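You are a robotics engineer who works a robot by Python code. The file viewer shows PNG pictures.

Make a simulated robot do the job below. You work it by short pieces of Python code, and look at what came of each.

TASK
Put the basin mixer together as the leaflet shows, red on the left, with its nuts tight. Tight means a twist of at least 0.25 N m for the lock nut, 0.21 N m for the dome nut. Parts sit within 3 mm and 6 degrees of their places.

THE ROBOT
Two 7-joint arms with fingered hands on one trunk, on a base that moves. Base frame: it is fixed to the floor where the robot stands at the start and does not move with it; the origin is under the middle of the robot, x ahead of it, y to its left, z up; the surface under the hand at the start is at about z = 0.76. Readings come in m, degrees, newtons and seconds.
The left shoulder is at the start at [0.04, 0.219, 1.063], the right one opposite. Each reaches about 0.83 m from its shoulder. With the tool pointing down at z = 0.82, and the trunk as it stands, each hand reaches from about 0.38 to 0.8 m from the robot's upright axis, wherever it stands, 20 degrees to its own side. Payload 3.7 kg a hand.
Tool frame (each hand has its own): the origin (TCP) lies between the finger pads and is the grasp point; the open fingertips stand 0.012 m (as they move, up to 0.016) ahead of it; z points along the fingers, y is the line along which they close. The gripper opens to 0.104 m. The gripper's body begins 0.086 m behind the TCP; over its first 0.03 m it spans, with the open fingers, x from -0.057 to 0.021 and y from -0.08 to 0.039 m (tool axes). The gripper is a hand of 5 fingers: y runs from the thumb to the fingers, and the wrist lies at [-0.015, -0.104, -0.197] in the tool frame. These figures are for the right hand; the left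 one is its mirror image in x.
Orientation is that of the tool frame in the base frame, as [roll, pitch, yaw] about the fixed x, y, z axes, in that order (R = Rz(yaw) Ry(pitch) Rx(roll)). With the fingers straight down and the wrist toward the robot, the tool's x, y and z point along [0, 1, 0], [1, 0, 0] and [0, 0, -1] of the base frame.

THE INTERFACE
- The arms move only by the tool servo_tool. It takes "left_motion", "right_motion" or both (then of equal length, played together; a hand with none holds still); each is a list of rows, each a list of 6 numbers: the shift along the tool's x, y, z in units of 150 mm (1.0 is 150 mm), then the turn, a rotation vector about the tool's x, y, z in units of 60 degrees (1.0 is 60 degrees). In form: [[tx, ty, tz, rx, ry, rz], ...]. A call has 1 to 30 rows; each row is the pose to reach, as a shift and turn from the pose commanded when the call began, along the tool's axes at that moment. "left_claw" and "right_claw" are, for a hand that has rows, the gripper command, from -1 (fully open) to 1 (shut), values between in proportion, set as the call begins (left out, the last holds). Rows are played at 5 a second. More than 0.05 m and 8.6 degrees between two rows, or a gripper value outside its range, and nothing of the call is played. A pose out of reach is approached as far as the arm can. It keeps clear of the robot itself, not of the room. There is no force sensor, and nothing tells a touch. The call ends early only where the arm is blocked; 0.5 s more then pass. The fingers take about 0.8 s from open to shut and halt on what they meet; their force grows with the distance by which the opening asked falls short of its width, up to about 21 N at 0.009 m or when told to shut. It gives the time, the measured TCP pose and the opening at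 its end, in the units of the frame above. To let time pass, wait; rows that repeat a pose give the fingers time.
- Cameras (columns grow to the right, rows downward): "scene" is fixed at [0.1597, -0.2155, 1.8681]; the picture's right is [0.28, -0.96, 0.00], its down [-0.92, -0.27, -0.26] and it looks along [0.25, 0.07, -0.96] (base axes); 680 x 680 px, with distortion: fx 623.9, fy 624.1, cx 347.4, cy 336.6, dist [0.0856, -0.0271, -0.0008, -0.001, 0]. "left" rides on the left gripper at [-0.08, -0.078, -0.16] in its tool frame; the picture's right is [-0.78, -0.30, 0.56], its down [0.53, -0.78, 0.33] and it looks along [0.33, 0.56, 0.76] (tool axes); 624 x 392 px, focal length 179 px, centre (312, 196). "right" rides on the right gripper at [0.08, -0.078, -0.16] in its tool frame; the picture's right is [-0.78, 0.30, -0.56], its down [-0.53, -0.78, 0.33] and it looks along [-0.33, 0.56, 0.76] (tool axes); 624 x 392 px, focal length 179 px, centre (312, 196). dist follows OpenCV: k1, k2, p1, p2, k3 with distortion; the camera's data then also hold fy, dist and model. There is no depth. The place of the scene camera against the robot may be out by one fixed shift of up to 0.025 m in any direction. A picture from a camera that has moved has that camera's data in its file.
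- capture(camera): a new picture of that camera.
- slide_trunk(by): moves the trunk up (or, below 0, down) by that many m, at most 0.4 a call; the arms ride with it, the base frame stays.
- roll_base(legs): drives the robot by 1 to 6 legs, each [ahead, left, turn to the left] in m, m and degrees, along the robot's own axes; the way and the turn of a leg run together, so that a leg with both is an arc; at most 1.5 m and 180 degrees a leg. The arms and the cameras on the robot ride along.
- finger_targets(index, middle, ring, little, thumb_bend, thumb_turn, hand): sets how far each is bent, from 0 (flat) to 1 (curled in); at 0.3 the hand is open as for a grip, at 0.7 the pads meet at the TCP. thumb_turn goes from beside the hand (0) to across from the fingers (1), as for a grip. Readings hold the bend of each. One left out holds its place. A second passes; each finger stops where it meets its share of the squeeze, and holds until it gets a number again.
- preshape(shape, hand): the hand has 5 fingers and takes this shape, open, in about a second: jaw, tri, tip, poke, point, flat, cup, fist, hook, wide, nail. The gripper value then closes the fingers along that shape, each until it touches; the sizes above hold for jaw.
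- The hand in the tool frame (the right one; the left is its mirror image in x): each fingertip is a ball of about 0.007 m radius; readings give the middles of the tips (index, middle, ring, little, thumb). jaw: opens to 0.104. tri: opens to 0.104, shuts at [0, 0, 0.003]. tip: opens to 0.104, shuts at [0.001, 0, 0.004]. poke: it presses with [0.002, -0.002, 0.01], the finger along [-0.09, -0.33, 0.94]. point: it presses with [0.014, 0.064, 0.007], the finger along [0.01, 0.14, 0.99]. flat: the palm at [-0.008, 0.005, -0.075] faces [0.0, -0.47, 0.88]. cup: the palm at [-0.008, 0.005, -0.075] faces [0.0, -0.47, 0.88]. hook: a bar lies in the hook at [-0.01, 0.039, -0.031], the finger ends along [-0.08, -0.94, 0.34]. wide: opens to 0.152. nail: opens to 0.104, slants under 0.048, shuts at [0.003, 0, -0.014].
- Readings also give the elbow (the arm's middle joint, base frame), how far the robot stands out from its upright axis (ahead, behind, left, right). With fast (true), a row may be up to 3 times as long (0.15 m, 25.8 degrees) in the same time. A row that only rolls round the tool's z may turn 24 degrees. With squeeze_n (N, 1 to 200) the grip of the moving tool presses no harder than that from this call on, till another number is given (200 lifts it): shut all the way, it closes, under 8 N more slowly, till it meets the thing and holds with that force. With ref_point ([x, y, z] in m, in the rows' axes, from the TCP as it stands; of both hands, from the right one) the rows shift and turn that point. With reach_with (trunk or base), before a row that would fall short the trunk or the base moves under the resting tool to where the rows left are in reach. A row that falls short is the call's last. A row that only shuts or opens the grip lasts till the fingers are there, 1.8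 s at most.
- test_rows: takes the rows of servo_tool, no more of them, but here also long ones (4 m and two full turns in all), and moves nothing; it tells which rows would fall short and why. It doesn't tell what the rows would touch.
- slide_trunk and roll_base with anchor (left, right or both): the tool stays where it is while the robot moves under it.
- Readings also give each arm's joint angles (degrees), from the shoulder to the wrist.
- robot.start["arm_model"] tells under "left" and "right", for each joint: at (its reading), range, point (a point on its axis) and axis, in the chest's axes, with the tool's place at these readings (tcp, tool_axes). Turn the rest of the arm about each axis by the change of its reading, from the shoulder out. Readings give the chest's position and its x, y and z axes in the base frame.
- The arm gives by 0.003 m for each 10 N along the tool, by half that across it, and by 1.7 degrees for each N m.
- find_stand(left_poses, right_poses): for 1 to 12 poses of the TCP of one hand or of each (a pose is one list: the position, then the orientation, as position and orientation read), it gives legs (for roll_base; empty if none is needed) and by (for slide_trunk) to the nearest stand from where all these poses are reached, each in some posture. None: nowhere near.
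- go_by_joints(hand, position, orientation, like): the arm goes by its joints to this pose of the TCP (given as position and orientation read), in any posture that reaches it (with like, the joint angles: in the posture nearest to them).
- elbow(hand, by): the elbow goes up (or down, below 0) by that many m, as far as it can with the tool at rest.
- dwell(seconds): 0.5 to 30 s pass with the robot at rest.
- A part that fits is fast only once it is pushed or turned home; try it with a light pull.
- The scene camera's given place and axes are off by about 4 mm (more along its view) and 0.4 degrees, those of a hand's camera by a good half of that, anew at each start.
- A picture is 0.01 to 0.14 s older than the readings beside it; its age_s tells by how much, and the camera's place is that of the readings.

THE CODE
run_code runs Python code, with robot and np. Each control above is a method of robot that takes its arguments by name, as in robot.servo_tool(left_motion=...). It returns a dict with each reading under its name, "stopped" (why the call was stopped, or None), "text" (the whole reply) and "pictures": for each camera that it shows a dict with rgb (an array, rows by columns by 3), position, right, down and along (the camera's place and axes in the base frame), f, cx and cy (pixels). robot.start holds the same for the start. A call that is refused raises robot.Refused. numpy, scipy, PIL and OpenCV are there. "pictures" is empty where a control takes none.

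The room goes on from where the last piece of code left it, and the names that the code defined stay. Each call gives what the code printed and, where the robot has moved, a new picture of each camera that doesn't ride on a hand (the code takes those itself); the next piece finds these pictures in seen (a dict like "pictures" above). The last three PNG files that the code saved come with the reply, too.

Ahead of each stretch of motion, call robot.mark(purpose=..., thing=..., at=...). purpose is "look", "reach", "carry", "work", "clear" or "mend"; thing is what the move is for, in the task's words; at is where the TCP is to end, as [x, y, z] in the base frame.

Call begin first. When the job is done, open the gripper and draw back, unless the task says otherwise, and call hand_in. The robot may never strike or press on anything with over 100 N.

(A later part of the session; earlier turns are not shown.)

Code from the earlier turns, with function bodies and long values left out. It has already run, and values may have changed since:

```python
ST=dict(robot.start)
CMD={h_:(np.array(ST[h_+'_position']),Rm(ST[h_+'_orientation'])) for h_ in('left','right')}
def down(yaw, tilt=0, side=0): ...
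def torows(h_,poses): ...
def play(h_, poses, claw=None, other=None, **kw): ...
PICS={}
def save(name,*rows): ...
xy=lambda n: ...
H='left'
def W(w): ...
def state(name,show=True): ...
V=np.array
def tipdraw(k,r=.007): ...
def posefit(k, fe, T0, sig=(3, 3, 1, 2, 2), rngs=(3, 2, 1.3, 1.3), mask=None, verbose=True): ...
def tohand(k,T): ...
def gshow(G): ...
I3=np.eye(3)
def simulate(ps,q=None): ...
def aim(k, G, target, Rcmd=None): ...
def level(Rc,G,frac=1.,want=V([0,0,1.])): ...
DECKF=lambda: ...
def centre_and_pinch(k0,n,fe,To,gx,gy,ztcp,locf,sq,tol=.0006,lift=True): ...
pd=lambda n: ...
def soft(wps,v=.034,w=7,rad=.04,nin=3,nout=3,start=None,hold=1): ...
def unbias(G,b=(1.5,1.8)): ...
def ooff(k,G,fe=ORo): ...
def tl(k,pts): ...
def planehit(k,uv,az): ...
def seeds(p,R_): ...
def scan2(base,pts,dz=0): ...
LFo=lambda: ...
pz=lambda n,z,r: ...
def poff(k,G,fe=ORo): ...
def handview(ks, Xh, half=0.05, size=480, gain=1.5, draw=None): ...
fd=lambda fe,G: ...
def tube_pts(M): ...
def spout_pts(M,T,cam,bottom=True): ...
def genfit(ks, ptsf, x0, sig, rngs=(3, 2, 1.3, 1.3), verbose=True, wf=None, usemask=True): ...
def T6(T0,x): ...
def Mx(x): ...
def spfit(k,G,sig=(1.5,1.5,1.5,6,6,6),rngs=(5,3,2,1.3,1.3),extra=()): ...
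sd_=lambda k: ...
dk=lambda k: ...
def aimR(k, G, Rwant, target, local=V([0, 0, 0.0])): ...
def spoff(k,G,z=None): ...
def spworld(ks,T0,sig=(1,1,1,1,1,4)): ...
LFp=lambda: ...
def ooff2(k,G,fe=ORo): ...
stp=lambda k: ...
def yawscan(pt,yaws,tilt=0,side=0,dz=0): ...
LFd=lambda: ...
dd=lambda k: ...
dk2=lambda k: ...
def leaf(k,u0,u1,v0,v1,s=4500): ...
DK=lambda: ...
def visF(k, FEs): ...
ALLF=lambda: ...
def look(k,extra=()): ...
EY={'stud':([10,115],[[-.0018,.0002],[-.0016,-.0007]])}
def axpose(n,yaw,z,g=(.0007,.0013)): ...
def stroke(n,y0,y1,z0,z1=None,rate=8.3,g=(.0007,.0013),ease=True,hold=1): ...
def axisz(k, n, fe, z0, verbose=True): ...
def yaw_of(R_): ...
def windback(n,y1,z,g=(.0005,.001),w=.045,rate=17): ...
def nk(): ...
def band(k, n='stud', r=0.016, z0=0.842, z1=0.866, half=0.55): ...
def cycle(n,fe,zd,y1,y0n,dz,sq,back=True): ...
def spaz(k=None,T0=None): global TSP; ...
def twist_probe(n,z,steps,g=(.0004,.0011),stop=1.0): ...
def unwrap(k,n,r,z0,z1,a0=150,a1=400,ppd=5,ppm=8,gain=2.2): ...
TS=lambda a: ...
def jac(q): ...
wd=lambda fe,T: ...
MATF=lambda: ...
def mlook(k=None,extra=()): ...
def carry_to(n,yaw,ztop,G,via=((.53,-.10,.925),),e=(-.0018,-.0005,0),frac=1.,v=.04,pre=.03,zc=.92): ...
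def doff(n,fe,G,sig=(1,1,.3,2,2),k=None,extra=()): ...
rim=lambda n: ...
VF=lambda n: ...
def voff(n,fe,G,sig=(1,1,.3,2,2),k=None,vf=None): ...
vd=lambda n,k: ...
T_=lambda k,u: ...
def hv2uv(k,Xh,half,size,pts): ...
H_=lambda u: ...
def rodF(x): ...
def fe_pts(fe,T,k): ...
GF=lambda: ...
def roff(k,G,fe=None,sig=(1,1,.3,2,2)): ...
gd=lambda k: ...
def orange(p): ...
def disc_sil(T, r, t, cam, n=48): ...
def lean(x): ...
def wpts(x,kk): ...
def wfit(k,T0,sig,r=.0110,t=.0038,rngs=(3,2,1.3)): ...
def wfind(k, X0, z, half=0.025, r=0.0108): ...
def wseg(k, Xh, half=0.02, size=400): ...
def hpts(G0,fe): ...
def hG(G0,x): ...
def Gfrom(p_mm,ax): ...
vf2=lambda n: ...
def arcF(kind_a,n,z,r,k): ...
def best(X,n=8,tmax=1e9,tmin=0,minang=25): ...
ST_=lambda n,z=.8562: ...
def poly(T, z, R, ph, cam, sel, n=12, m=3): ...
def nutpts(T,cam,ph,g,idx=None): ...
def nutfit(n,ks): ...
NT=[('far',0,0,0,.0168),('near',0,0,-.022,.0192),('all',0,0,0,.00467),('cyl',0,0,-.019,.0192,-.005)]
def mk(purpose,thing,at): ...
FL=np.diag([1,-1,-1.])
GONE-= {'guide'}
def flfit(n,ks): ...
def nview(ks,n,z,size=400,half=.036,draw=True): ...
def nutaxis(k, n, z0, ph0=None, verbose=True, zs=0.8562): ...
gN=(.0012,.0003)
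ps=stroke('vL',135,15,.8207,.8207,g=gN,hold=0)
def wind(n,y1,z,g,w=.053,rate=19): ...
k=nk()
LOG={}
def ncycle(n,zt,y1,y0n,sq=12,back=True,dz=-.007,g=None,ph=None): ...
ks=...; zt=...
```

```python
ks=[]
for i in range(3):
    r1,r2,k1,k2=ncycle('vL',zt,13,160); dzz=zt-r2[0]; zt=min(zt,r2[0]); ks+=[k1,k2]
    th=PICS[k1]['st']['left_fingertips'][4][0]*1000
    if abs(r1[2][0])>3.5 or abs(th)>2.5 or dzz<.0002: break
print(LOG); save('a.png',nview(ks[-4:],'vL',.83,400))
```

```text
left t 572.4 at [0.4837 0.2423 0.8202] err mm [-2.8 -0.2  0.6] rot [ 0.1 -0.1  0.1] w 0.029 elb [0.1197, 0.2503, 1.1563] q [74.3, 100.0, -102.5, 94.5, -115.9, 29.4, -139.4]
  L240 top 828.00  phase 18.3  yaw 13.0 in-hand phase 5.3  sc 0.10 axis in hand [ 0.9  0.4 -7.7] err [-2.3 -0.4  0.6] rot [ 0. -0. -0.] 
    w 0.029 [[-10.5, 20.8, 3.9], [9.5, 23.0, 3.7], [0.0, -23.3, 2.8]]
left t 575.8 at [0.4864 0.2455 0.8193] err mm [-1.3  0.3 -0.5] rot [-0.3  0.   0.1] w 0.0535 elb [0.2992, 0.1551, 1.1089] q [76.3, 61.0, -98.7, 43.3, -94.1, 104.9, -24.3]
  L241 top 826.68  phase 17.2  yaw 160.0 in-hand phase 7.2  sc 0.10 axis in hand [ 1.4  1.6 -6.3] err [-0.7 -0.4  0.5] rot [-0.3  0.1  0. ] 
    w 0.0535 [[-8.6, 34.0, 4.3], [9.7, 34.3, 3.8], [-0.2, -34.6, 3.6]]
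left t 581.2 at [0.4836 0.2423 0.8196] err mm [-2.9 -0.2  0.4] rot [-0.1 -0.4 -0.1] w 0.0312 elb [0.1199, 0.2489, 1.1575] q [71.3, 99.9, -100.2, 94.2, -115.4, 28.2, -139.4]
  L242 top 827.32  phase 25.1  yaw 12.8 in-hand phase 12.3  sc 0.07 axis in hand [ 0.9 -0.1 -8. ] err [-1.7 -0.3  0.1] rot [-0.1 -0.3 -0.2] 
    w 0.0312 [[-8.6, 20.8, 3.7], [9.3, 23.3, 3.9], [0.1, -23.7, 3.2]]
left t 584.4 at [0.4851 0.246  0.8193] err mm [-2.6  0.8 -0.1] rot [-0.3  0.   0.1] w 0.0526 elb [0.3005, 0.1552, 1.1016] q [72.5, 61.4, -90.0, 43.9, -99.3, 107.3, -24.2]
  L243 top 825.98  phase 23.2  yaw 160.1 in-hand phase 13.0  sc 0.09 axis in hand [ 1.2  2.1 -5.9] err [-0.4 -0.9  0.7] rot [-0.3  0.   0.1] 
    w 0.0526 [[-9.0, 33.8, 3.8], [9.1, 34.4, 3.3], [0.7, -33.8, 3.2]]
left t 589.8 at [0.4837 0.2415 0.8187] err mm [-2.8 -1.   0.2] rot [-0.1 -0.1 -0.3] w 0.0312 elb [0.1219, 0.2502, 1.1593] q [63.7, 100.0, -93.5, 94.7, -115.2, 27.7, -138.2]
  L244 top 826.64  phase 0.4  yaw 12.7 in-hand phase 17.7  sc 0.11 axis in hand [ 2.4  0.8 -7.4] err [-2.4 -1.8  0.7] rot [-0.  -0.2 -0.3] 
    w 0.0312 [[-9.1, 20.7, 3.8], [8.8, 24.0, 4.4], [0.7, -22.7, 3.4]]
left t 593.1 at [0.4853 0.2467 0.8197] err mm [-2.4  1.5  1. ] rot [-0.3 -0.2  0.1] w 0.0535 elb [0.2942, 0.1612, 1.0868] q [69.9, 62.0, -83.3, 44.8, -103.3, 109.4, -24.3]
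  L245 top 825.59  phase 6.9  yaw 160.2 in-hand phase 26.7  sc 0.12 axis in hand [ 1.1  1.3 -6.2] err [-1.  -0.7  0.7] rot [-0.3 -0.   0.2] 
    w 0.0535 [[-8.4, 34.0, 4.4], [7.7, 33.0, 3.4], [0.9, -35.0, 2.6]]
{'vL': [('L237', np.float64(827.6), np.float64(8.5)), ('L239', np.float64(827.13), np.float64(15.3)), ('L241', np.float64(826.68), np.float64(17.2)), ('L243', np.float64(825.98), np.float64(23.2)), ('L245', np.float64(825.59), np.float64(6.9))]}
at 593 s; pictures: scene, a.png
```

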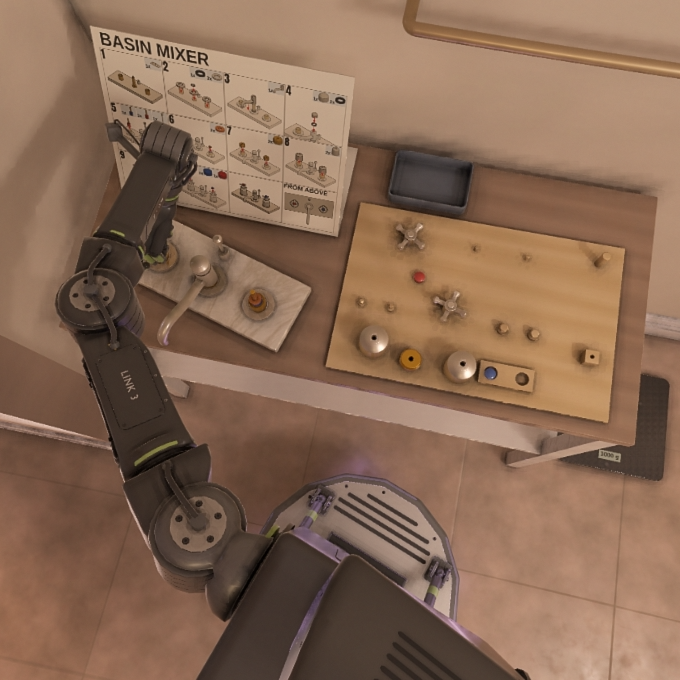

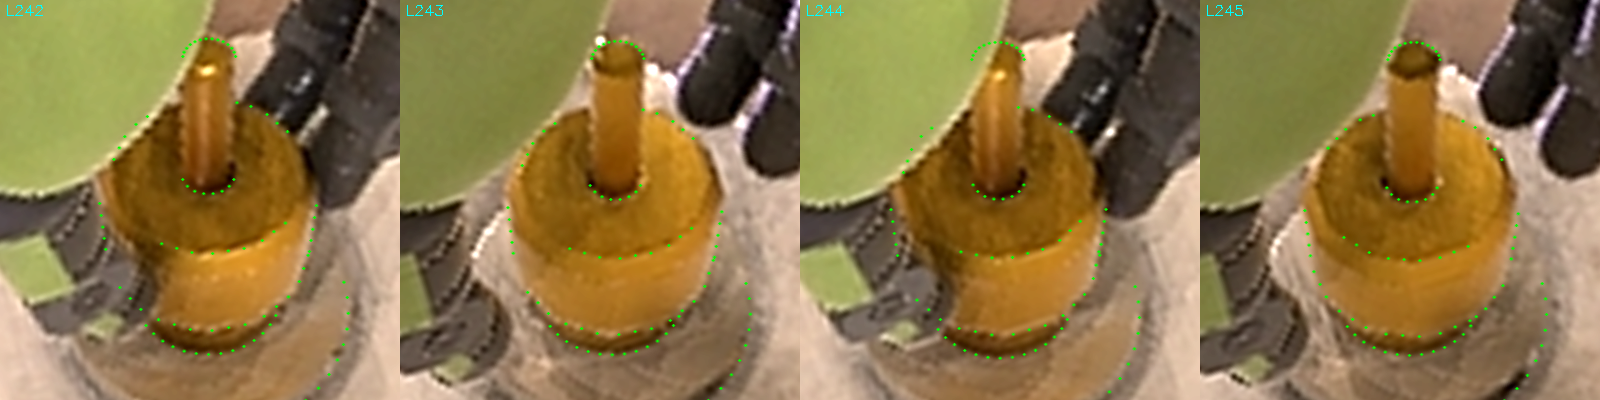

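```python
ks=[]
for i in range(2):
    r1,r2,k1,k2=ncycle('vL',zt,13,148); dzz=zt-r2[0]; zt=min(zt,r2[0]); ks+=[k1,k2]
    th=PICS[k1]['st']['left_fingertips'][4][0]*1000
    if abs(r1[2][0])>3.5 or abs(th)>2.5 or dzz<.0001: break
print(LOG); save('a.png',nview(ks[-4:],'vL',.83,400))
```

```text
left t 598.7 at [0.483  0.2428 0.8192] err mm [-3.5  0.3  1.1] rot [-0.4 -0.2 -0.2] w 0.0293 elb [0.1234, 0.2501, 1.1621] q [58.5, 100.2, -88.6, 94.6, -113.5, 27.2, -139.0]
  L246 top 825.35  phase 6.6  yaw 12.9 in-hand phase 23.8  sc 0.10 axis in hand [ 0.4 -0.5 -7.8] err [-1.4  0.4 -0.5] rot [-0.2 -0.1 -0.1] 
    w 0.0293 [[-9.3, 21.1, 4.1], [8.1, 22.7, 5.0], [-0.7, -23.6, 3.2]]
left t 601.9 at [0.486  0.2467 0.8192] err mm [-1.9  1.7  0.9] rot [-0.3  0.2  0.3] w 0.0532 elb [0.284, 0.1685, 1.0957] q [67.7, 64.9, -81.6, 53.7, -108.4, 107.4, -29.8]
  L247 top 824.74  phase 7.3  yaw 148.2 in-hand phase 9.0  sc 0.10 axis in hand [ 1.4  1.3 -5.2] err [-1.  -0.6  1.2] rot [-0.2  0.2  0.2] 
    w 0.0532 [[-9.1, 33.9, 3.8], [9.3, 33.4, 3.7], [-0.3, -34.9, 3.5]]
left t 607.3 at [0.4854 0.2365 0.8189] err mm [-1.1 -6.   1.7] rot [-0.7 -0.2 -0.2] w 0.0295 elb [0.126, 0.247, 1.1599] q [60.8, 99.9, -90.5, 95.1, -114.3, 27.7, -138.1]
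  L248 top 824.51  phase 5.3  yaw 12.8 in-hand phase 22.4  sc 0.11 axis in hand [ 7.2 -0.3 -6.7] err [ 0.  -6.1  0.6] rot [-0.6 -0.2 -0.2] 
    w 0.0295 [[-8.9, 17.6, 3.2], [9.5, 23.0, 3.7], [-4.1, -21.1, 1.8]]
left t 610.5 at [0.4846 0.2472 0.8176] err mm [-3.3  2.2  0.2] rot [-0.1  0.2  0.2] w 0.0532 elb [0.2835, 0.1709, 1.0977] q [68.3, 64.9, -83.0, 53.6, -107.7, 106.9, -29.8]
  L249 top 824.76  phase 9.0  yaw 148.3 in-hand phase 10.8  sc 0.11 axis in hand [ 1.8  0.2 -6.6] err [-1.7  0.3  0.7] rot [-0.   0.3  0.3] 
    w 0.0532 [[-9.6, 33.5, 3.5], [8.9, 34.7, 3.6], [-0.2, -34.8, 2.8]]
{'vL': [('L237', np.float64(827.6), np.float64(8.5)), ('L239', np.float64(827.13), np.float64(15.3)), ('L241', np.float64(826.68), np.float64(17.2)), ('L243', np.float64(825.98), np.float64(23.2)), ('L245', np.float64(825.59), np.float64(6.9)), ('L247', np.float64(824.74), np.float64(7.3)), ('L249', np.float64(824.76), np.float64(9.0))]}
at 611 s; pictures: scene, a.png
```

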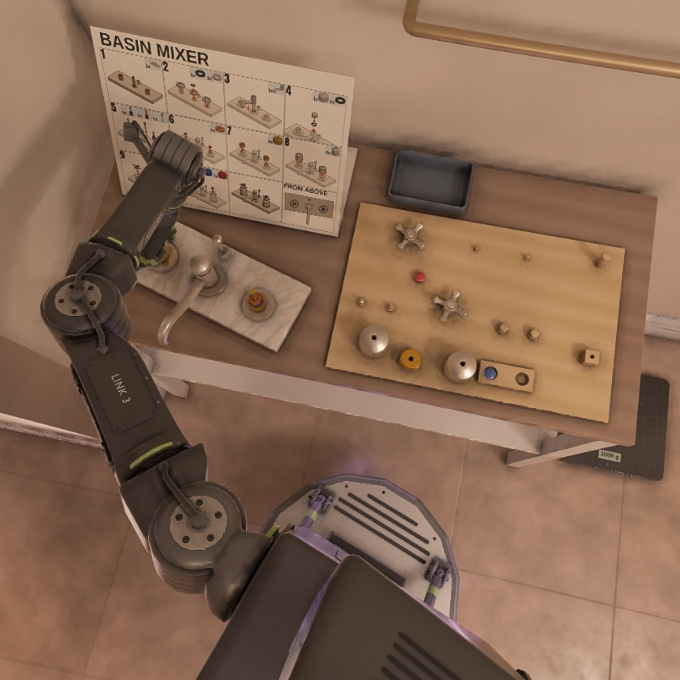

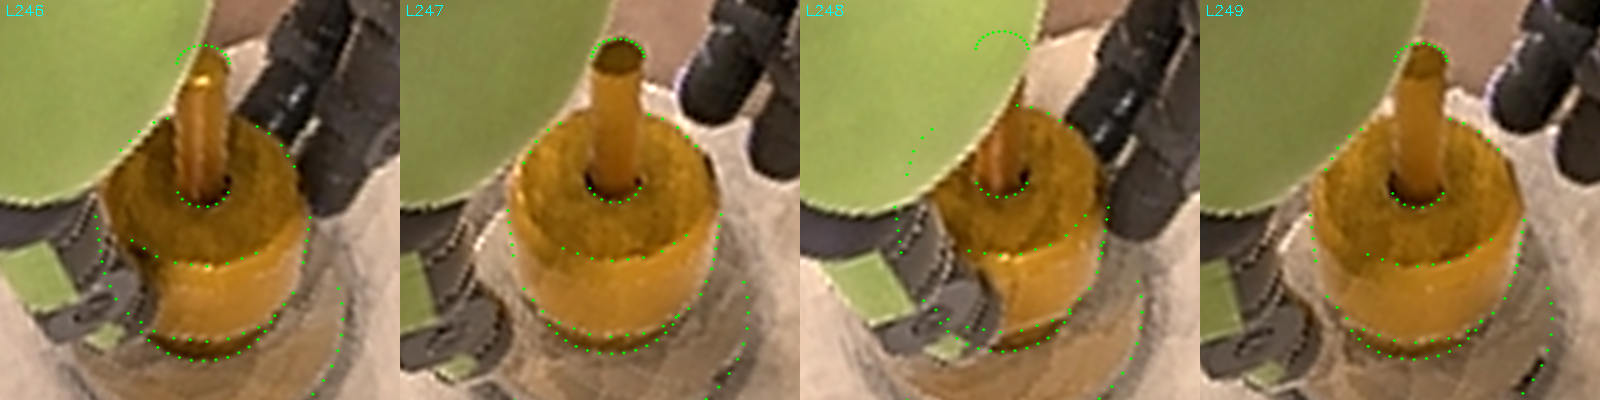

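```python
z=.8177; g0=(0,.0003)
play(H,[axpose('vL',148,z,g0)]*3,claw=1,squeeze_n=200)
ks=[]
for i in range(4):
    y0=yaw_of(CMD[H][1]); play(H,stroke('vL',y0,y0-(16 if i==0 else 12),z,z,g=g0,ease=False,hold=0,rate=6))
    k=nk(); state(k,False); r=nutaxis(k,'vL',.8246); ks.append(k)
    if abs(r[2][0])>4: break
save('a.png',nview(ks[-4:],'vL',.83,400))
```

```text
left t 612.3 at [0.4847 0.2458 0.8174] err mm [-2.6  1.8 -0.3] rot [ 0.1  0.3 -0.1] w 0.0313 elb [0.2828, 0.168, 1.1002] q [68.4, 65.0, -83.1, 54.1, -107.9, 107.0, -29.7]
left t 613.4 at [0.485  0.2439 0.8192] err mm [-2.2 -0.   1.5] rot [-0.  -0.   0.4] w 0.03 elb [0.2644, 0.1878, 1.1006] q [68.0, 69.6, -84.6, 65.9, -112.7, 102.8, -36.6]
  L250 top 824.55  phase 22.8  yaw 132.3 in-hand phase 10.5  sc 0.17 axis in hand [-0.6  1.3 -5.8] err [-1.7 -1.4  1. ] rot [-0.1  0.1  0.3] 
    w 0.03 [[-8.2, 22.6, 3.8], [11.6, 22.8, 3.0], [-4.5, -22.5, 3.0]]
left t 614.3 at [0.485  0.2437 0.8191] err mm [-2.1 -0.1  1.4] rot [0.1 0.3 0.7] w 0.0299 elb [0.2494, 0.2, 1.1102] q [67.6, 72.9, -85.6, 73.6, -116.9, 99.2, -42.6]
  L251 top 824.65  phase 22.2  yaw 120.6 in-hand phase 21.5  sc 0.09 axis in hand [-0.9  0.7 -7.1] err [-2.3 -1.3 -0.1] rot [-0.   0.1  0.6] 
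    w 0.0299 [[-8.2, 22.6, 3.8], [9.8, 21.6, 3.0], [-2.2, -22.8, 2.8]]
left t 615.2 at [0.4853 0.2448 0.819 ] err mm [-1.8  1.1  1.3] rot [ 0.  -0.1  0.8] w 0.0293 elb [0.2349, 0.2085, 1.1146] q [67.1, 76.4, -86.4, 80.4, -121.2, 94.5, -49.0]
  L252 top 825.05  phase 15.8  yaw 108.6 in-hand phase 27.2  sc 0.11 axis in hand [ 0.9  0.  -7.6] err [-0.9  0.1 -0.2] rot [ 0.1 -0.1  0.6] 
    w 0.0293 [[-7.3, 21.4, 3.7], [7.5, 21.8, 4.7], [-0.5, -22.5, 2.5]]
left t 616.2 at [0.4885 0.2455 0.8187] err mm [1.5 1.9 1. ] rot [ 0.  -0.2  0.6] w 0.029 elb [0.2193, 0.2146, 1.1211] q [66.3, 80.0, -86.9, 86.3, -125.3, 88.8, -56.1]
  L253 top 824.80  phase 12.7  yaw 96.6 in-hand phase 6.1  sc 0.09 axis in hand [ 2.3  0.3 -7.6] err [ 0.6 -0.1 -0.5] rot [-0.  -0.   0.6] 
    w 0.029 [[-8.7, 20.5, 4.5], [8.0, 22.9, 4.4], [-2.5, -22.9, 3.4]]
at 616 s; pictures: scene, a.png
```

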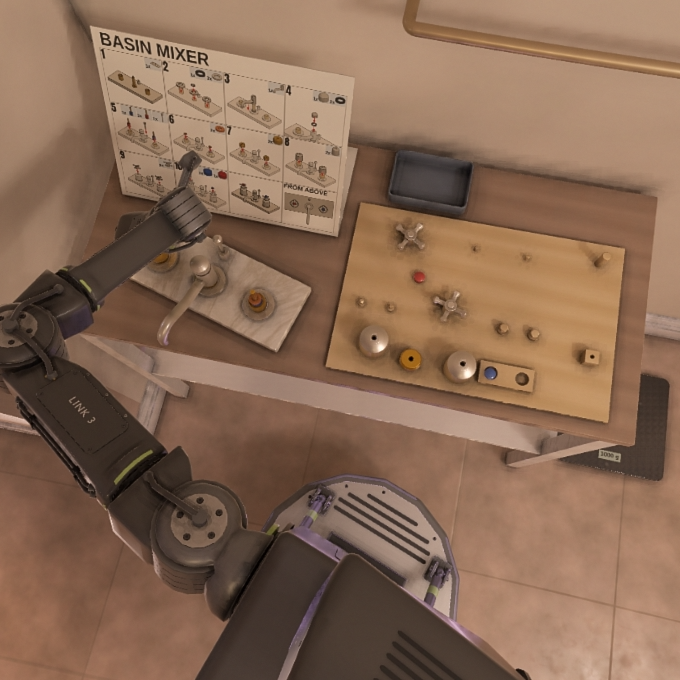

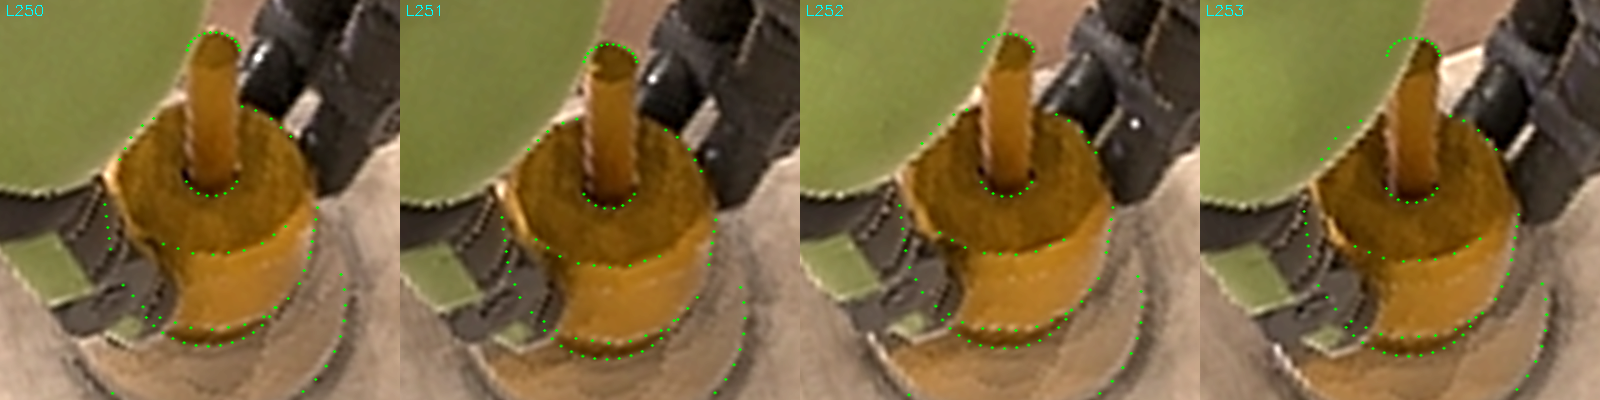

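```python
ks=[]
for i in range(3):
    y0=yaw_of(CMD[H][1]); play(H,stroke('vL',y0,y0-12,z,z,g=(-.0007,.0003),ease=False,hold=0,rate=6))
    k=nk(); state(k,False); r=nutaxis(k,'vL',.8246); ks.append(k)
    if abs(r[2][0])>4: break
save('a.png',nview(ks[-4:],'vL',.83,400))
```

```text
left t 617.1 at [0.4873 0.2435 0.8185] err mm [ 1.1 -0.1  0.8] rot [-0.1 -0.4  0.7] w 0.0284 elb [0.2035, 0.2256, 1.125] q [65.3, 83.8, -87.3, 91.6, -129.1, 82.0, -63.2]
  L254 top 825.28  phase 4.7  yaw 84.6 in-hand phase 10.1  sc 0.11 axis in hand [ 2.2  0.6 -7.6] err [ 1.1 -1.1 -0. ] rot [-0.1 -0.4  0.6] 
    w 0.0284 [[-9.6, 21.0, 3.9], [9.1, 24.1, 4.2], [-2.7, -22.7, 3.2]]
left t 617.8 at [0.4896 0.241  0.8184] err mm [ 3.5 -2.7  0.7] rot [-0.1 -0.3  0.4] w 0.0282 elb [0.1848, 0.2322, 1.1334] q [64.0, 87.2, -87.6, 95.3, -132.2, 74.3, -71.1]
  L255 top 824.22  phase 24.5  yaw 72.4 in-hand phase 12.1  sc 0.12 axis in hand [ 5.6  0.8 -7.8] err [ 4.  -2.6 -1.2] rot [-0.1 -0.3  0.4] 
    w 0.0282 [[-8.7, 18.8, 3.6], [7.5, 24.0, 4.3], [-2.0, -20.1, 2.4]]
at 618 s; pictures: scene, a.png
```

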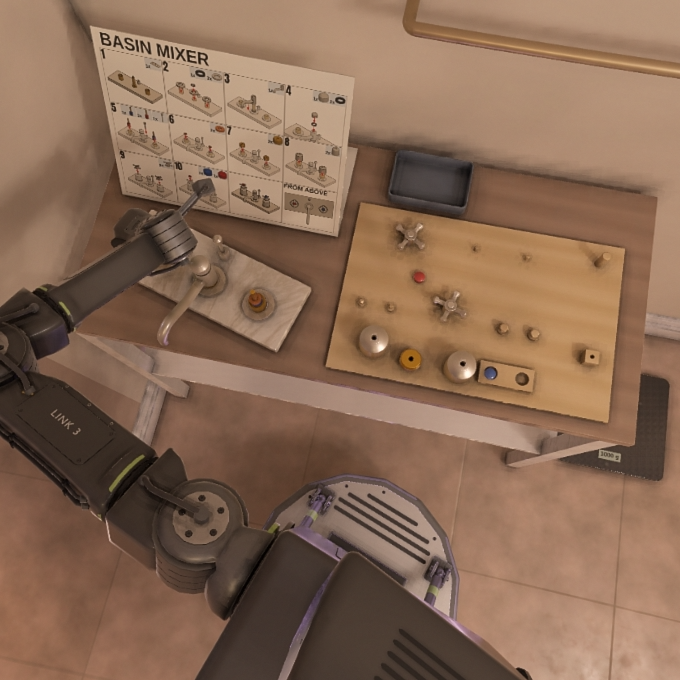

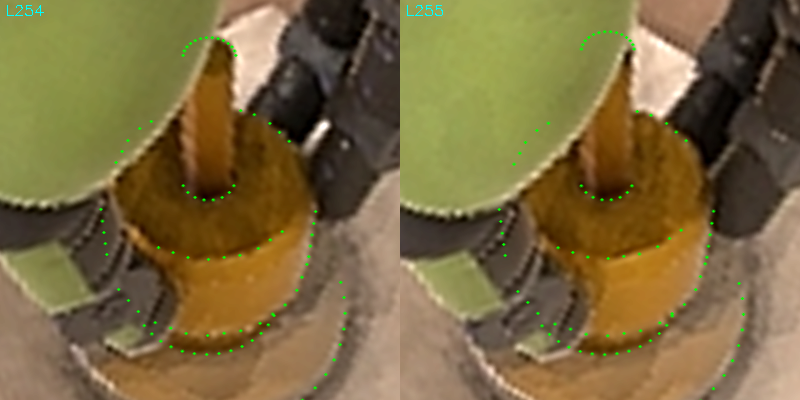

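```python
def retwist(n,y0,dy,zt,g0=(0,.0003),steps=2):
    z=zt-.007
    wind(n,y0,z,g0); k=nk(); state(k,False); r0=nutaxis(k,n,zt); ks=[k]
    for i in range(steps):
        y=yaw_of(CMD[H][1]); ps=stroke(n,y,y-dy/steps,z,z,g=g0,ease=False,hold=0,rate=6)
        if i==0: play(H,[CMD[H]]*3+ps,claw=1,squeeze_n=200)
        else: play(H,ps)
        k=nk(); state(k,False); r=nutaxis(k,n,zt); ks.append(k)
        if abs(r[2][0])>4: break
    return ks
ks=retwist('vL',128,36,.8246)
save('a.png',nview(ks,'vL',.83,500))
```

```text
left t 620.5 at [0.4841 0.2433 0.8189] err mm [-3.1 -0.6  1.3] rot [-0.1  0.   0.2] w 0.0533 elb [0.258, 0.1909, 1.1054] q [68.9, 70.9, -86.3, 68.8, -113.6, 101.3, -38.5]
  L256 top 824.75  phase 4.3  yaw 128.1 in-hand phase 26.2  sc 0.07 axis in hand [-1.   1.1 -7.2] err [-2.  -1.7  0. ] rot [-0.2  0.1  0.1] 
    w 0.0533 [[-9.5, 33.9, 4.2], [9.5, 34.0, 4.3], [0.2, -33.9, 3.2]]
left t 623.2 at [0.4848 0.2433 0.8175] err mm [-2.3 -0.4 -0.1] rot [ 0.2 -0.   0.4] w 0.0296 elb [0.2358, 0.2057, 1.1156] q [68.2, 76.0, -87.6, 79.5, -120.3, 94.9, -48.0]
  L257 top 824.72  phase 0.7  yaw 110.3 in-hand phase 10.4  sc 0.12 axis in hand [-0.  -0.  -7.4] err [-1.9 -0.1 -0.3] rot [ 0.1 -0.   0.3] 
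    w 0.0296 [[-8.4, 20.8, 4.1], [10.0, 21.7, 2.5], [-4.9, -22.8, 3.1]]
left t 624.3 at [0.4868 0.2441 0.8187] err mm [-0.1  0.5  1.1] rot [ 0.1 -0.2  0.2] w 0.0286 elb [0.2125, 0.2187, 1.1227] q [67.1, 81.3, -88.5, 88.3, -126.6, 86.4, -58.4]
  L258 top 824.88  phase 0.9  yaw 92.3 in-hand phase 28.6  sc 0.13 axis in hand [ 1.8  0.2 -7.2] err [-0.  -0.4  0.1] rot [ 0.1 -0.2  0.3] 
    w 0.0286 [[-9.9, 21.0, 3.6], [8.7, 23.1, 3.2], [-0.5, -22.8, 3.4]]
at 624 s; pictures: scene, a.png
```

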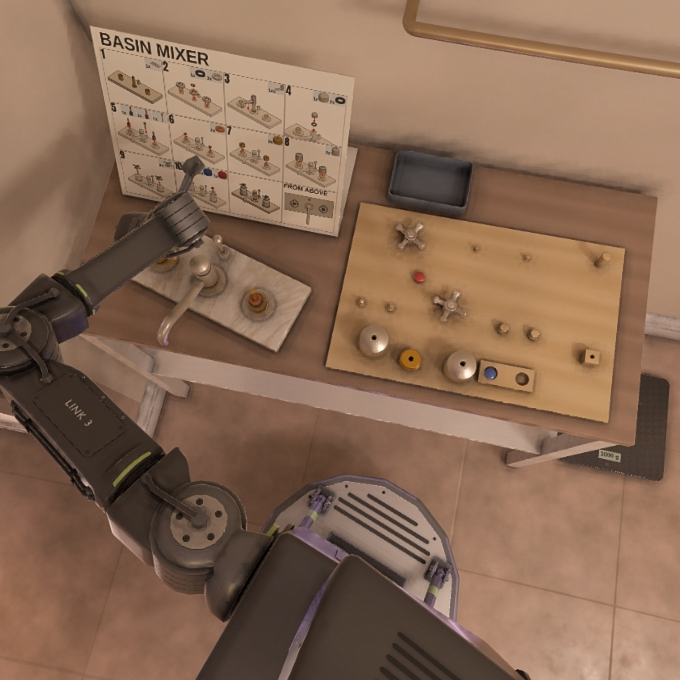

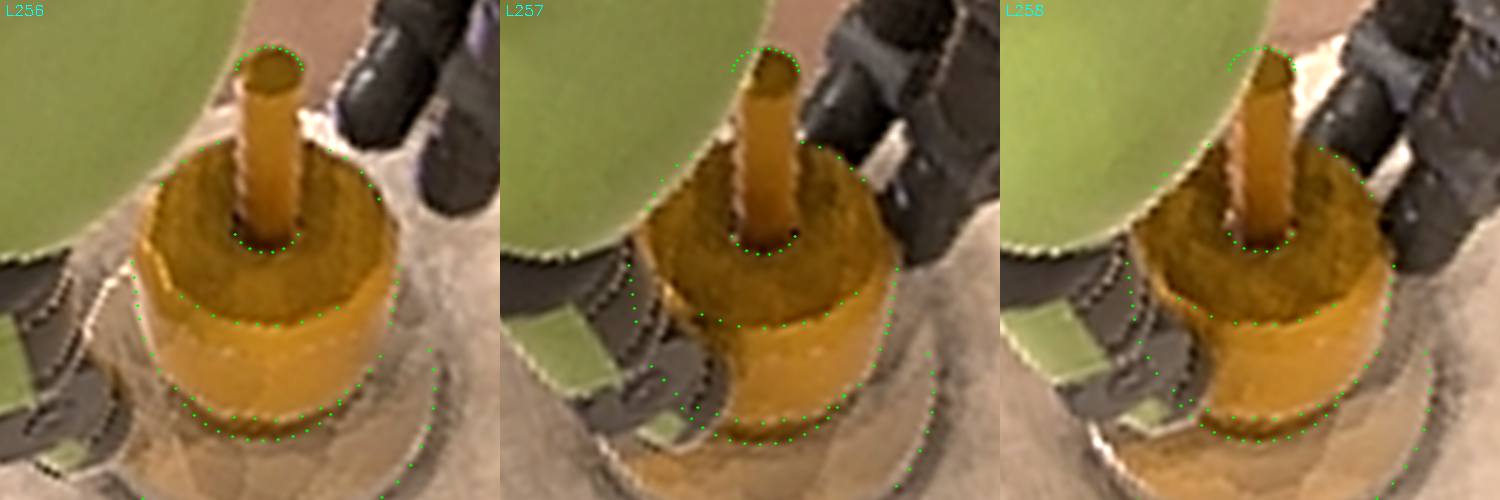

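```python
print((np.array(ST['left_fingertips'])*1000).round(1))
Rb=down(-38); e=V([-.0025,0,0]); c=CMD[H]
tg=(V([*xy('nutB'),.826])-e-Rb@V([.0005,.0007,0]),Rb)
ps=[c]+soft([(c[0]+[0,0,.077],down(88)),(V([.47,.03,.89]),down(30)),(tg[0]+[.002,.012,.03],down(-36)),tg],v=.045,w=8.2,rad=.03,nin=1,nout=2,hold=0)
simulate(ps); print(np.array([[*p,yaw_of(R_)] for p,R_ in ps]).round(3))
yawscan([*xy('nutB'),.785],range(-70,20,10))
```

```text
[[ -9.9  21.    3.6]
 [  8.7  23.1   3.2]
 [ 27.   -4.7 -64.3]
 [ 37.   -6.2 -70.2]
 [ -0.5 -22.8   3.4]]
sim: rows 20 margin 11.1 elbow ymax 0.236 end q [  69.   51.  -93.  124. -144.   60. -119.] [0.3275 0.1161 1.0724]
[[  0.487   0.244   0.818  92.   ]
 [  0.487   0.244   0.84   90.832]
 [  0.487   0.239   0.884  88.276]
 [  0.485   0.216   0.894  80.486]
 [  0.482   0.186   0.893  72.29 ]
 [  0.48    0.156   0.893  64.094]
 [  0.478   0.125   0.892  55.898]
 [  0.475   0.095   0.891  47.702]
 [  0.473   0.065   0.891  39.506]
 [  0.47    0.035   0.89   31.31 ]
 [  0.466   0.006   0.887  23.934]
 [  0.461  -0.028   0.883  15.738]
 [  0.456  -0.061   0.878   7.542]
 [  0.451  -0.094   0.874  -0.654]
 [  0.445  -0.127   0.87   -8.85 ]
 [  0.44   -0.16    0.866 -17.046]
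 [  0.435  -0.193   0.862 -25.241]
 [  0.43   -0.226   0.857 -33.437]
 [  0.427  -0.243   0.839 -37.166]
 [  0.426  -0.248   0.826 -38.   ]]
-70:20(j7) -60:27(j5) -50:18(j5) -40:12(j5) -30:10(j5) -20:9(j5) -10:10(j5) 0:13(j5) 10:17(j5)
at 624 s; pictures: none, as the robot has not moved
```

```python
Rb=down(-32.5); tg=(V([*xy('nutB'),.822])-e-Rb@V([.0005,.0007,0]),Rb)
ps=[c]+soft([(c[0]+[0,0,.088],down(88)),(V([.478,.08,.905]),down(45)),(tg[0]+[.002,.012,.035],down(-31)),tg],v=.045,w=8.2,rad=.03,nin=1,nout=2,hold=0)
simulate(ps)
mk('clear','lock nut',c[0]+[0,0,.08]); play(H,ps[:4],claw=W(.056),squeeze_n=200)
mk('reach','lock nut',[*xy('nutB'),.7845]); play(H,ps[4:])
k=mlook(); T=posefit(k,NT,(V([*xy('nutB'),.7904]),I3),sig=(2,2,.1,.2,.2)); print(T[0],tohand(k,T)[0]*1000)
save('a.png',handview([k],[0,0,.02],.09,600,draw=lambda kk: tipdraw(kk)+wd(NT,T)(kk)))
```

```text
sim: rows 20 margin 10.8 elbow ymax 0.235 end q [  68.   50.  -93.  124. -147.   65. -112.] [0.3303 0.1096 1.0669]
left t 626.5 at [0.4852 0.2217 0.9052] err mm [-0.6 -0.6  0.4] rot [-0.2 -0.1  0.1] w 0.0562 elb [0.1895, 0.2325, 1.1425] q [73.8, 87.3, -81.3, 99.7, -126.8, 95.5, -70.0]
left t 630.6 at [ 0.423  -0.2496  0.8249] err mm [-3.3 -1.3  2.9] rot [-0.1 -0.1  0.1] w 0.0562 elb [0.3305, 0.1082, 1.0742] q [71.0, 50.6, -94.7, 125.8, -146.2, 65.0, -110.5]
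L259 pose corr [ 0.8   0.19  0.42  0.   -0.01  0.02] rms 0.69
  tcp [ 0.425  -0.2498  0.8239] err [-1.3 -1.5  1.9] n 3 w 0.0562 tips [[-8.9, 35.4, 3.9], [7.9, 34.9, 3.5], [-0.5, -35.6, 2.9]]
 fit L259 d [ 0.4   0.03 -0.01  0.01 -0.02] sd [0.13 0.11 0.1  0.2  0.2 ] med 0.18 n 78
[ 0.4251 -0.2483  0.7904] [ 1.2984 -0.8678 33.4997]
at 631 s; pictures: scene, a.png
```

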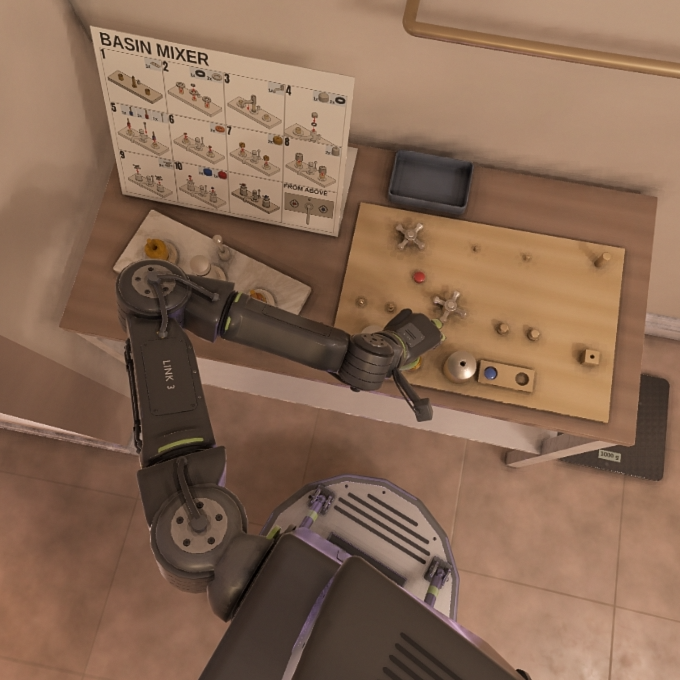

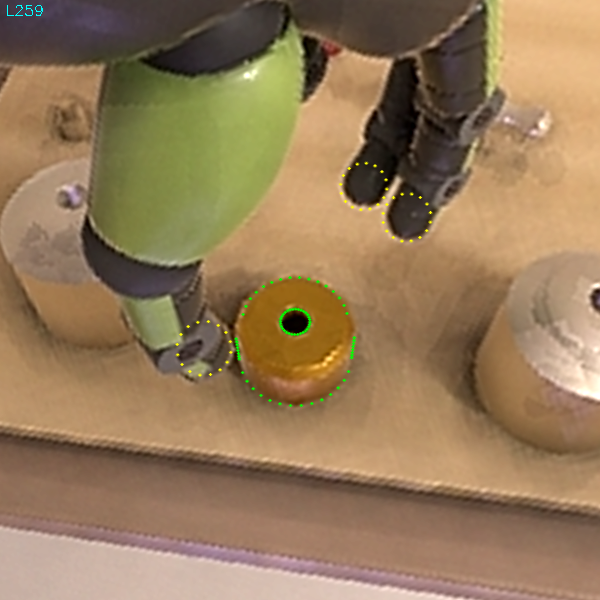

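```python
Gt=(V([.0005,.0003,-.0062]),FL); tg=aim(k,Gt,T[0]); print(tg[0]-CMD[H][0])
play(H,soft([tg],v=.012,nin=1,nout=2,hold=0))
k=mlook(); T=posefit(k,NT,(V([*xy('nutB'),.7904]),I3),sig=(2,2,.1,.2,.2)); g=tohand(k,T)[0]*1000; print(T[0],g)
if abs(g[0])<2.2 and abs(g[1])<3 and abs(g[2]+6.5)<2.2:
    play(H,[CMD[H]],claw=1,squeeze_n=12)
    GONE|={'nutB'}
k2=mlook(); T=posefit(k2,NT,T,sig=(2,2,.1,.5,.5)); Gn=tohand(k2,T); gshow(Gn)
save('a.png',handview([k,k2],[0,0,.0],.06,600,draw=lambda kk: tipdraw(kk)+wd(NT,T)(kk)))
```

```text
[-0.0005  0.0013 -0.0397]
left t 631.9 at [ 0.4237 -0.2452  0.7833] err mm [-2.1  1.9  1. ] rot [-0.1 -0.   0. ] w 0.0562 elb [0.3231, 0.1071, 1.0515] q [65.8, 49.7, -96.6, 122.1, -152.8, 61.2, -109.1]
L260 pose corr [ 1.68 -0.23  1.61 -0.   -0.   -0.  ] rms 0.92
  tcp [ 0.4236 -0.2463  0.784 ] err [-2.2  0.7  1.7] n 3 w 0.0562 tips [[-8.9, 35.4, 3.9], [7.9, 34.9, 3.5], [-0.5, -35.6, 2.9]]
 fit L260 d [0.51 0.75 0.02 0.04 0.04] sd [0.14 0.1  0.1  0.19 0.2 ] med 0.2 n 77
[ 0.4252 -0.2475  0.7904] [-0.1593  1.969  -6.3825]
left t 633.4 at [ 0.4238 -0.245   0.7836] err mm [-2.   2.1  1.3] rot [-0.1 -0.1  0.1] w 0.0318 elb [0.3249, 0.108, 1.0527] q [65.8, 49.8, -96.6, 122.1, -152.8, 61.3, -109.1]
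L261 pose corr [ 1.53 -0.4   1.7   0.   -0.   -0.  ] rms 0.9
  tcp [ 0.4236 -0.2462  0.7844] err [-2.2  0.9  2.1] n 3 w 0.0318 tips [[-7.6, 21.8, 3.6], [9.1, 20.9, 3.8], [0.6, -25.6, 3.0]]
 fit L261 d [-2.23  0.82 -0.01 -0.14 -0.08] sd [0.15 0.11 0.1  0.45 0.45] med 0.21 n 69
  in hand mm [-0.8  -0.23 -6.05] axis [ 0.11 -0.08]
at 633 s; pictures: scene, a.png
```

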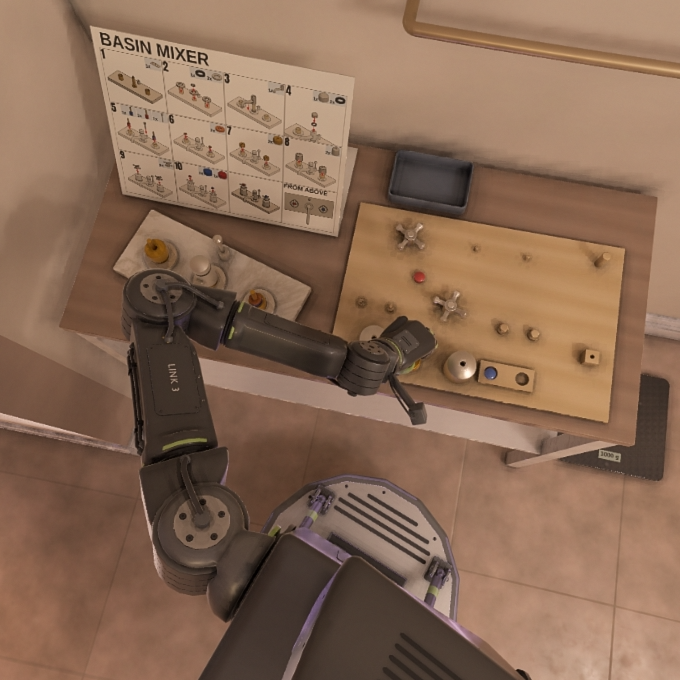

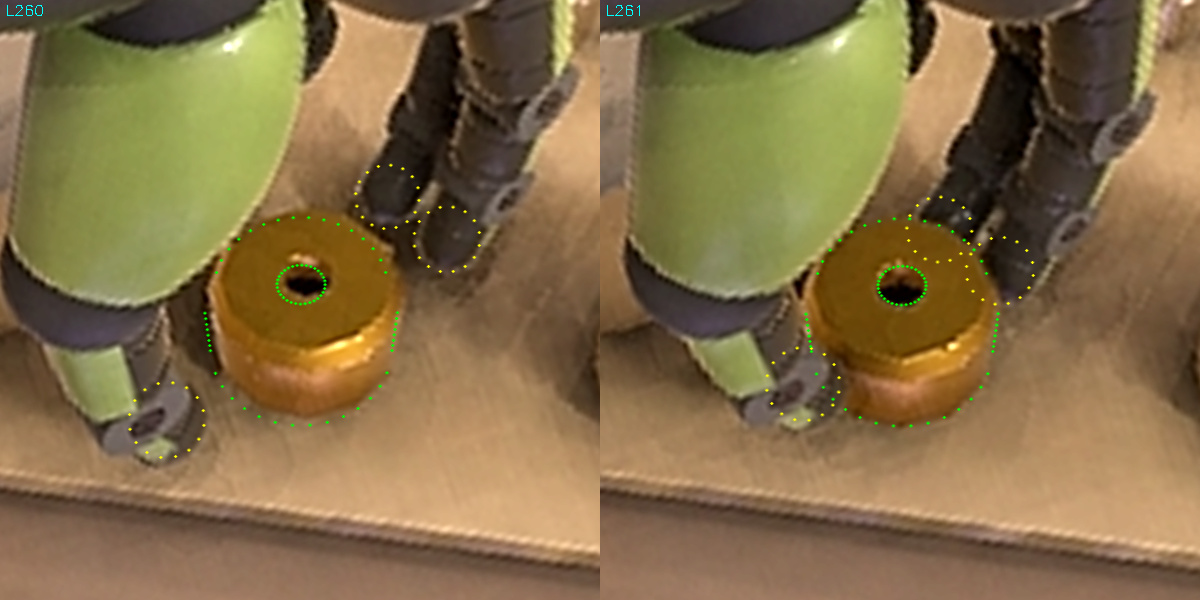

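```python
GN=Gn; e=V([-.002,-.0005,0]); c=CMD[H]
for yw in (90,110,130):
    Rc=down(yw); tg=(V([*xy('vR'),.866])-Rc@GN[0]-e,Rc)
    ps=soft([(c[0]+[0,.003,.066],down(-22)),(V([.44,-.09,.872]),down(yw*.55)),(tg[0]+[0,-.008,.03],down(yw-5)),tg],v=.042,w=8.2,rad=.03,nin=2,nout=3)
    simulate(ps)
rr=robot.test_rows(left_motion=torows(H,ps)); print(rr['text'][:600])
```

```text
sim: rows 19 margin 1.0 elbow ymax 0.181 end q [  78.   68.  -93.  114. -118.  111.  -31.] [0.2766 0.1805 1.116 ]
sim: rows 22 margin 1.0 elbow ymax 0.165 end q [  88.   64. -104.  105. -104.  111.  -14.] [0.2967 0.1643 1.1348]
sim: rows 24 margin 1.0 elbow ymax 0.155 end q [  90.   61. -107.   97.  -92.  111.   -0.] [0.3065 0.1547 1.14  ]
every row is in reach
left fingertips at the last pose, as now bent (base frame): [[0.437, 0.065, 0.857], [0.424, 0.054, 0.857], [0.43, 0.022, 0.918], [0.422, 0.014, 0.924], [0.461, 0.023, 0.858]]
at 633 s; pictures: scene
```

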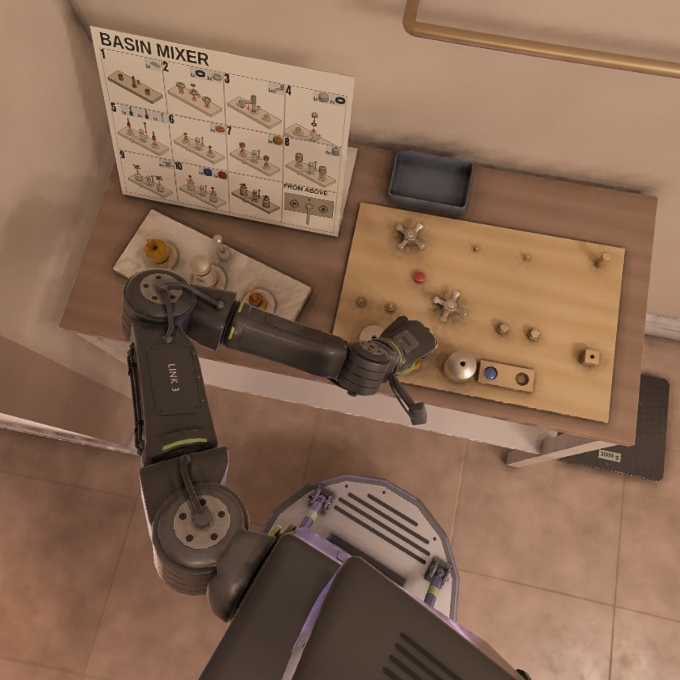

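```python
yw=68
Rc=down(yw); tg=(V([*xy('vR'),.866])-Rc@GN[0]-e,Rc)
ps=soft([(c[0]+[0,.003,.066],down(-24)),(V([.44,-.09,.872]),down(22)),(tg[0]+[0,-.008,.03],down(yw-5)),tg],v=.042,w=8.2,rad=.03,nin=2,nout=3)
simulate(ps); print(np.array([[*p,yaw_of(R_)] for p,R_ in ps]).round(3))
mk('carry','lock nut',tg[0]); play(H,ps)
k,T,Gn,o=voff('vR',NT,GN,sig=(1.,1.,.2,2,2))
save('a.png',handview([k],[0,0,.025],.06,800,draw=lambda kk: fd(NT,Gn)(kk)+vd('vR',kk)+ST_('vR')))
```

```text
sim: rows 17 margin 7.9 elbow ymax 0.202 end q [  69.   74.  -84.  122. -131.  105.  -50.] [0.2468 0.2009 1.1076]
[[  0.426  -0.246   0.795 -30.883]
 [  0.426  -0.245   0.82  -27.647]
 [  0.427  -0.23    0.848 -20.498]
 [  0.429  -0.208   0.854 -13.137]
 [  0.432  -0.18    0.858  -4.959]
 [  0.434  -0.156   0.862   2.402]
 [  0.436  -0.128   0.866  10.581]
 [  0.439  -0.104   0.87   17.941]
 [  0.441  -0.077   0.874  26.12 ]
 [  0.442  -0.055   0.877  33.48 ]
 [  0.444  -0.03    0.881  41.659]
 [  0.445  -0.007   0.884  49.02 ]
 [  0.446   0.018   0.887  57.198]
 [  0.447   0.033   0.886  62.923]
 [  0.447   0.041   0.868  66.651]
 [  0.447   0.043   0.86   68.   ]
 [  0.447   0.043   0.86   68.   ]]
left t 637.8 at [0.4436 0.0443 0.8614] err mm [-3.9  0.8  1.4] rot [ 0.1 -0.2  0. ] w 0.0315 elb [0.2453, 0.202, 1.1103] q [67.9, 74.4, -83.7, 123.0, -131.3, 105.4, -50.0]
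L262 pose corr [ 0.36 -1.73 -0.53 -0.   -0.    0.  ] rms 1.21
 fit L262 d [ 0.72  0.11  0.   -0.1   2.41] sd [0.15 0.23 0.19 0.99 0.8 ] med 0.25 n 68
  in hand mm [-1.42  0.14 -6.05] axis [-2.09  0.92]
  L262 off [  0.3   0.  864.7] tilt [ 2.1 -0.1] err [-2.4 -0.6 -1.3] 0.0315
at 638 s; pictures: scene, a.png
```

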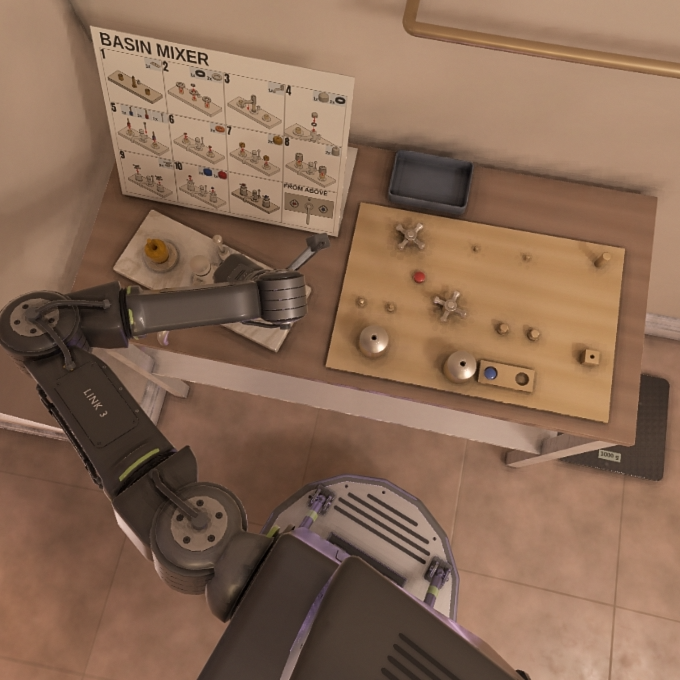

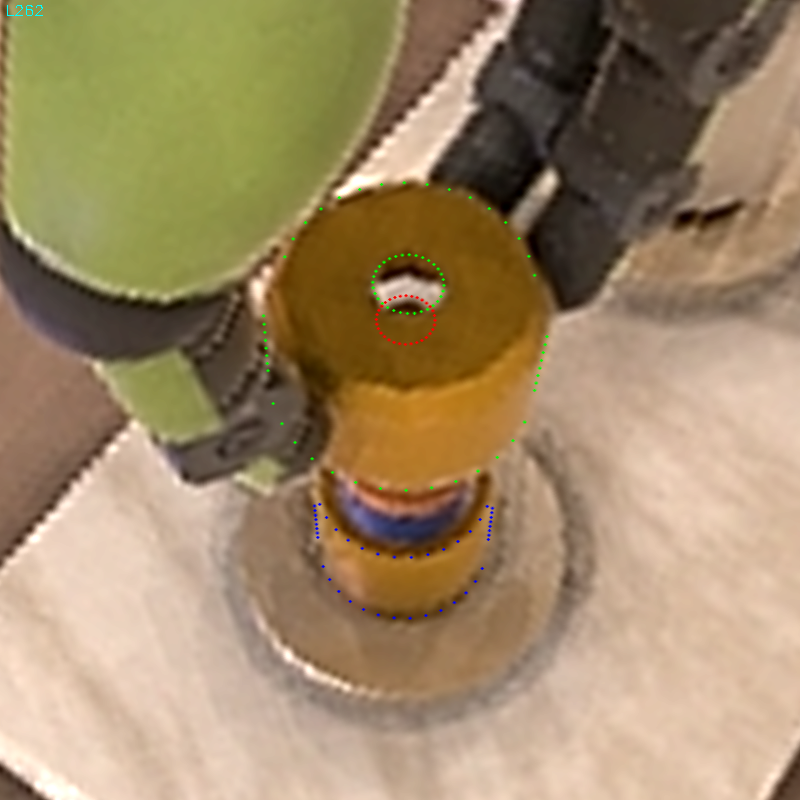

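```python
GN=Gn; Rc=level(CMD[H][1],GN,.6); tg=aim(k,GN,V([*xy('vR'),.8605])+[-.0005,0,0],Rc); print(tg[0]-CMD[H][0])
play(H,soft([tg],v=.004,nin=0,nout=1))
k,T,Gn,o=voff('vR',NT,GN,sig=(.5,.5,.2,1,1))
save('a.png',np.hstack([handview([k],[0,0,.02],.05,700,draw=lambda kk: fd(NT,Gn)(kk)+vd('vR',kk)+ST_('vR')),handview([k],[-0.001,0,-.005],.014,700,gain=2)]))
```

```text
[-0.0007 -0.     -0.0042]
left t 638.8 at [0.4435 0.0438 0.8569] err mm [-3.3  0.3  1.2] rot [-0.1 -0.1 -0.3] w 0.0315 elb [0.2415, 0.2018, 1.1086] q [67.2, 74.7, -84.1, 123.8, -132.8, 104.5, -48.6]
L263 pose corr [-0.04 -1.   -0.49  0.   -0.    0.  ] rms 1.09
 fit L263 d [ 0.05  0.2   0.02 -0.14  0.06] sd [0.13 0.17 0.19 0.69 0.68] med 0.25 n 75
  in hand mm [-1.4   0.35 -6.07] axis [-2.09  1.07]
  L263 off [  0.2  -0.6 861.6] tilt [0.9 0.2] err [-1.8 -1.4 -0.2] 0.0315
at 639 s; pictures: scene, a.png
```

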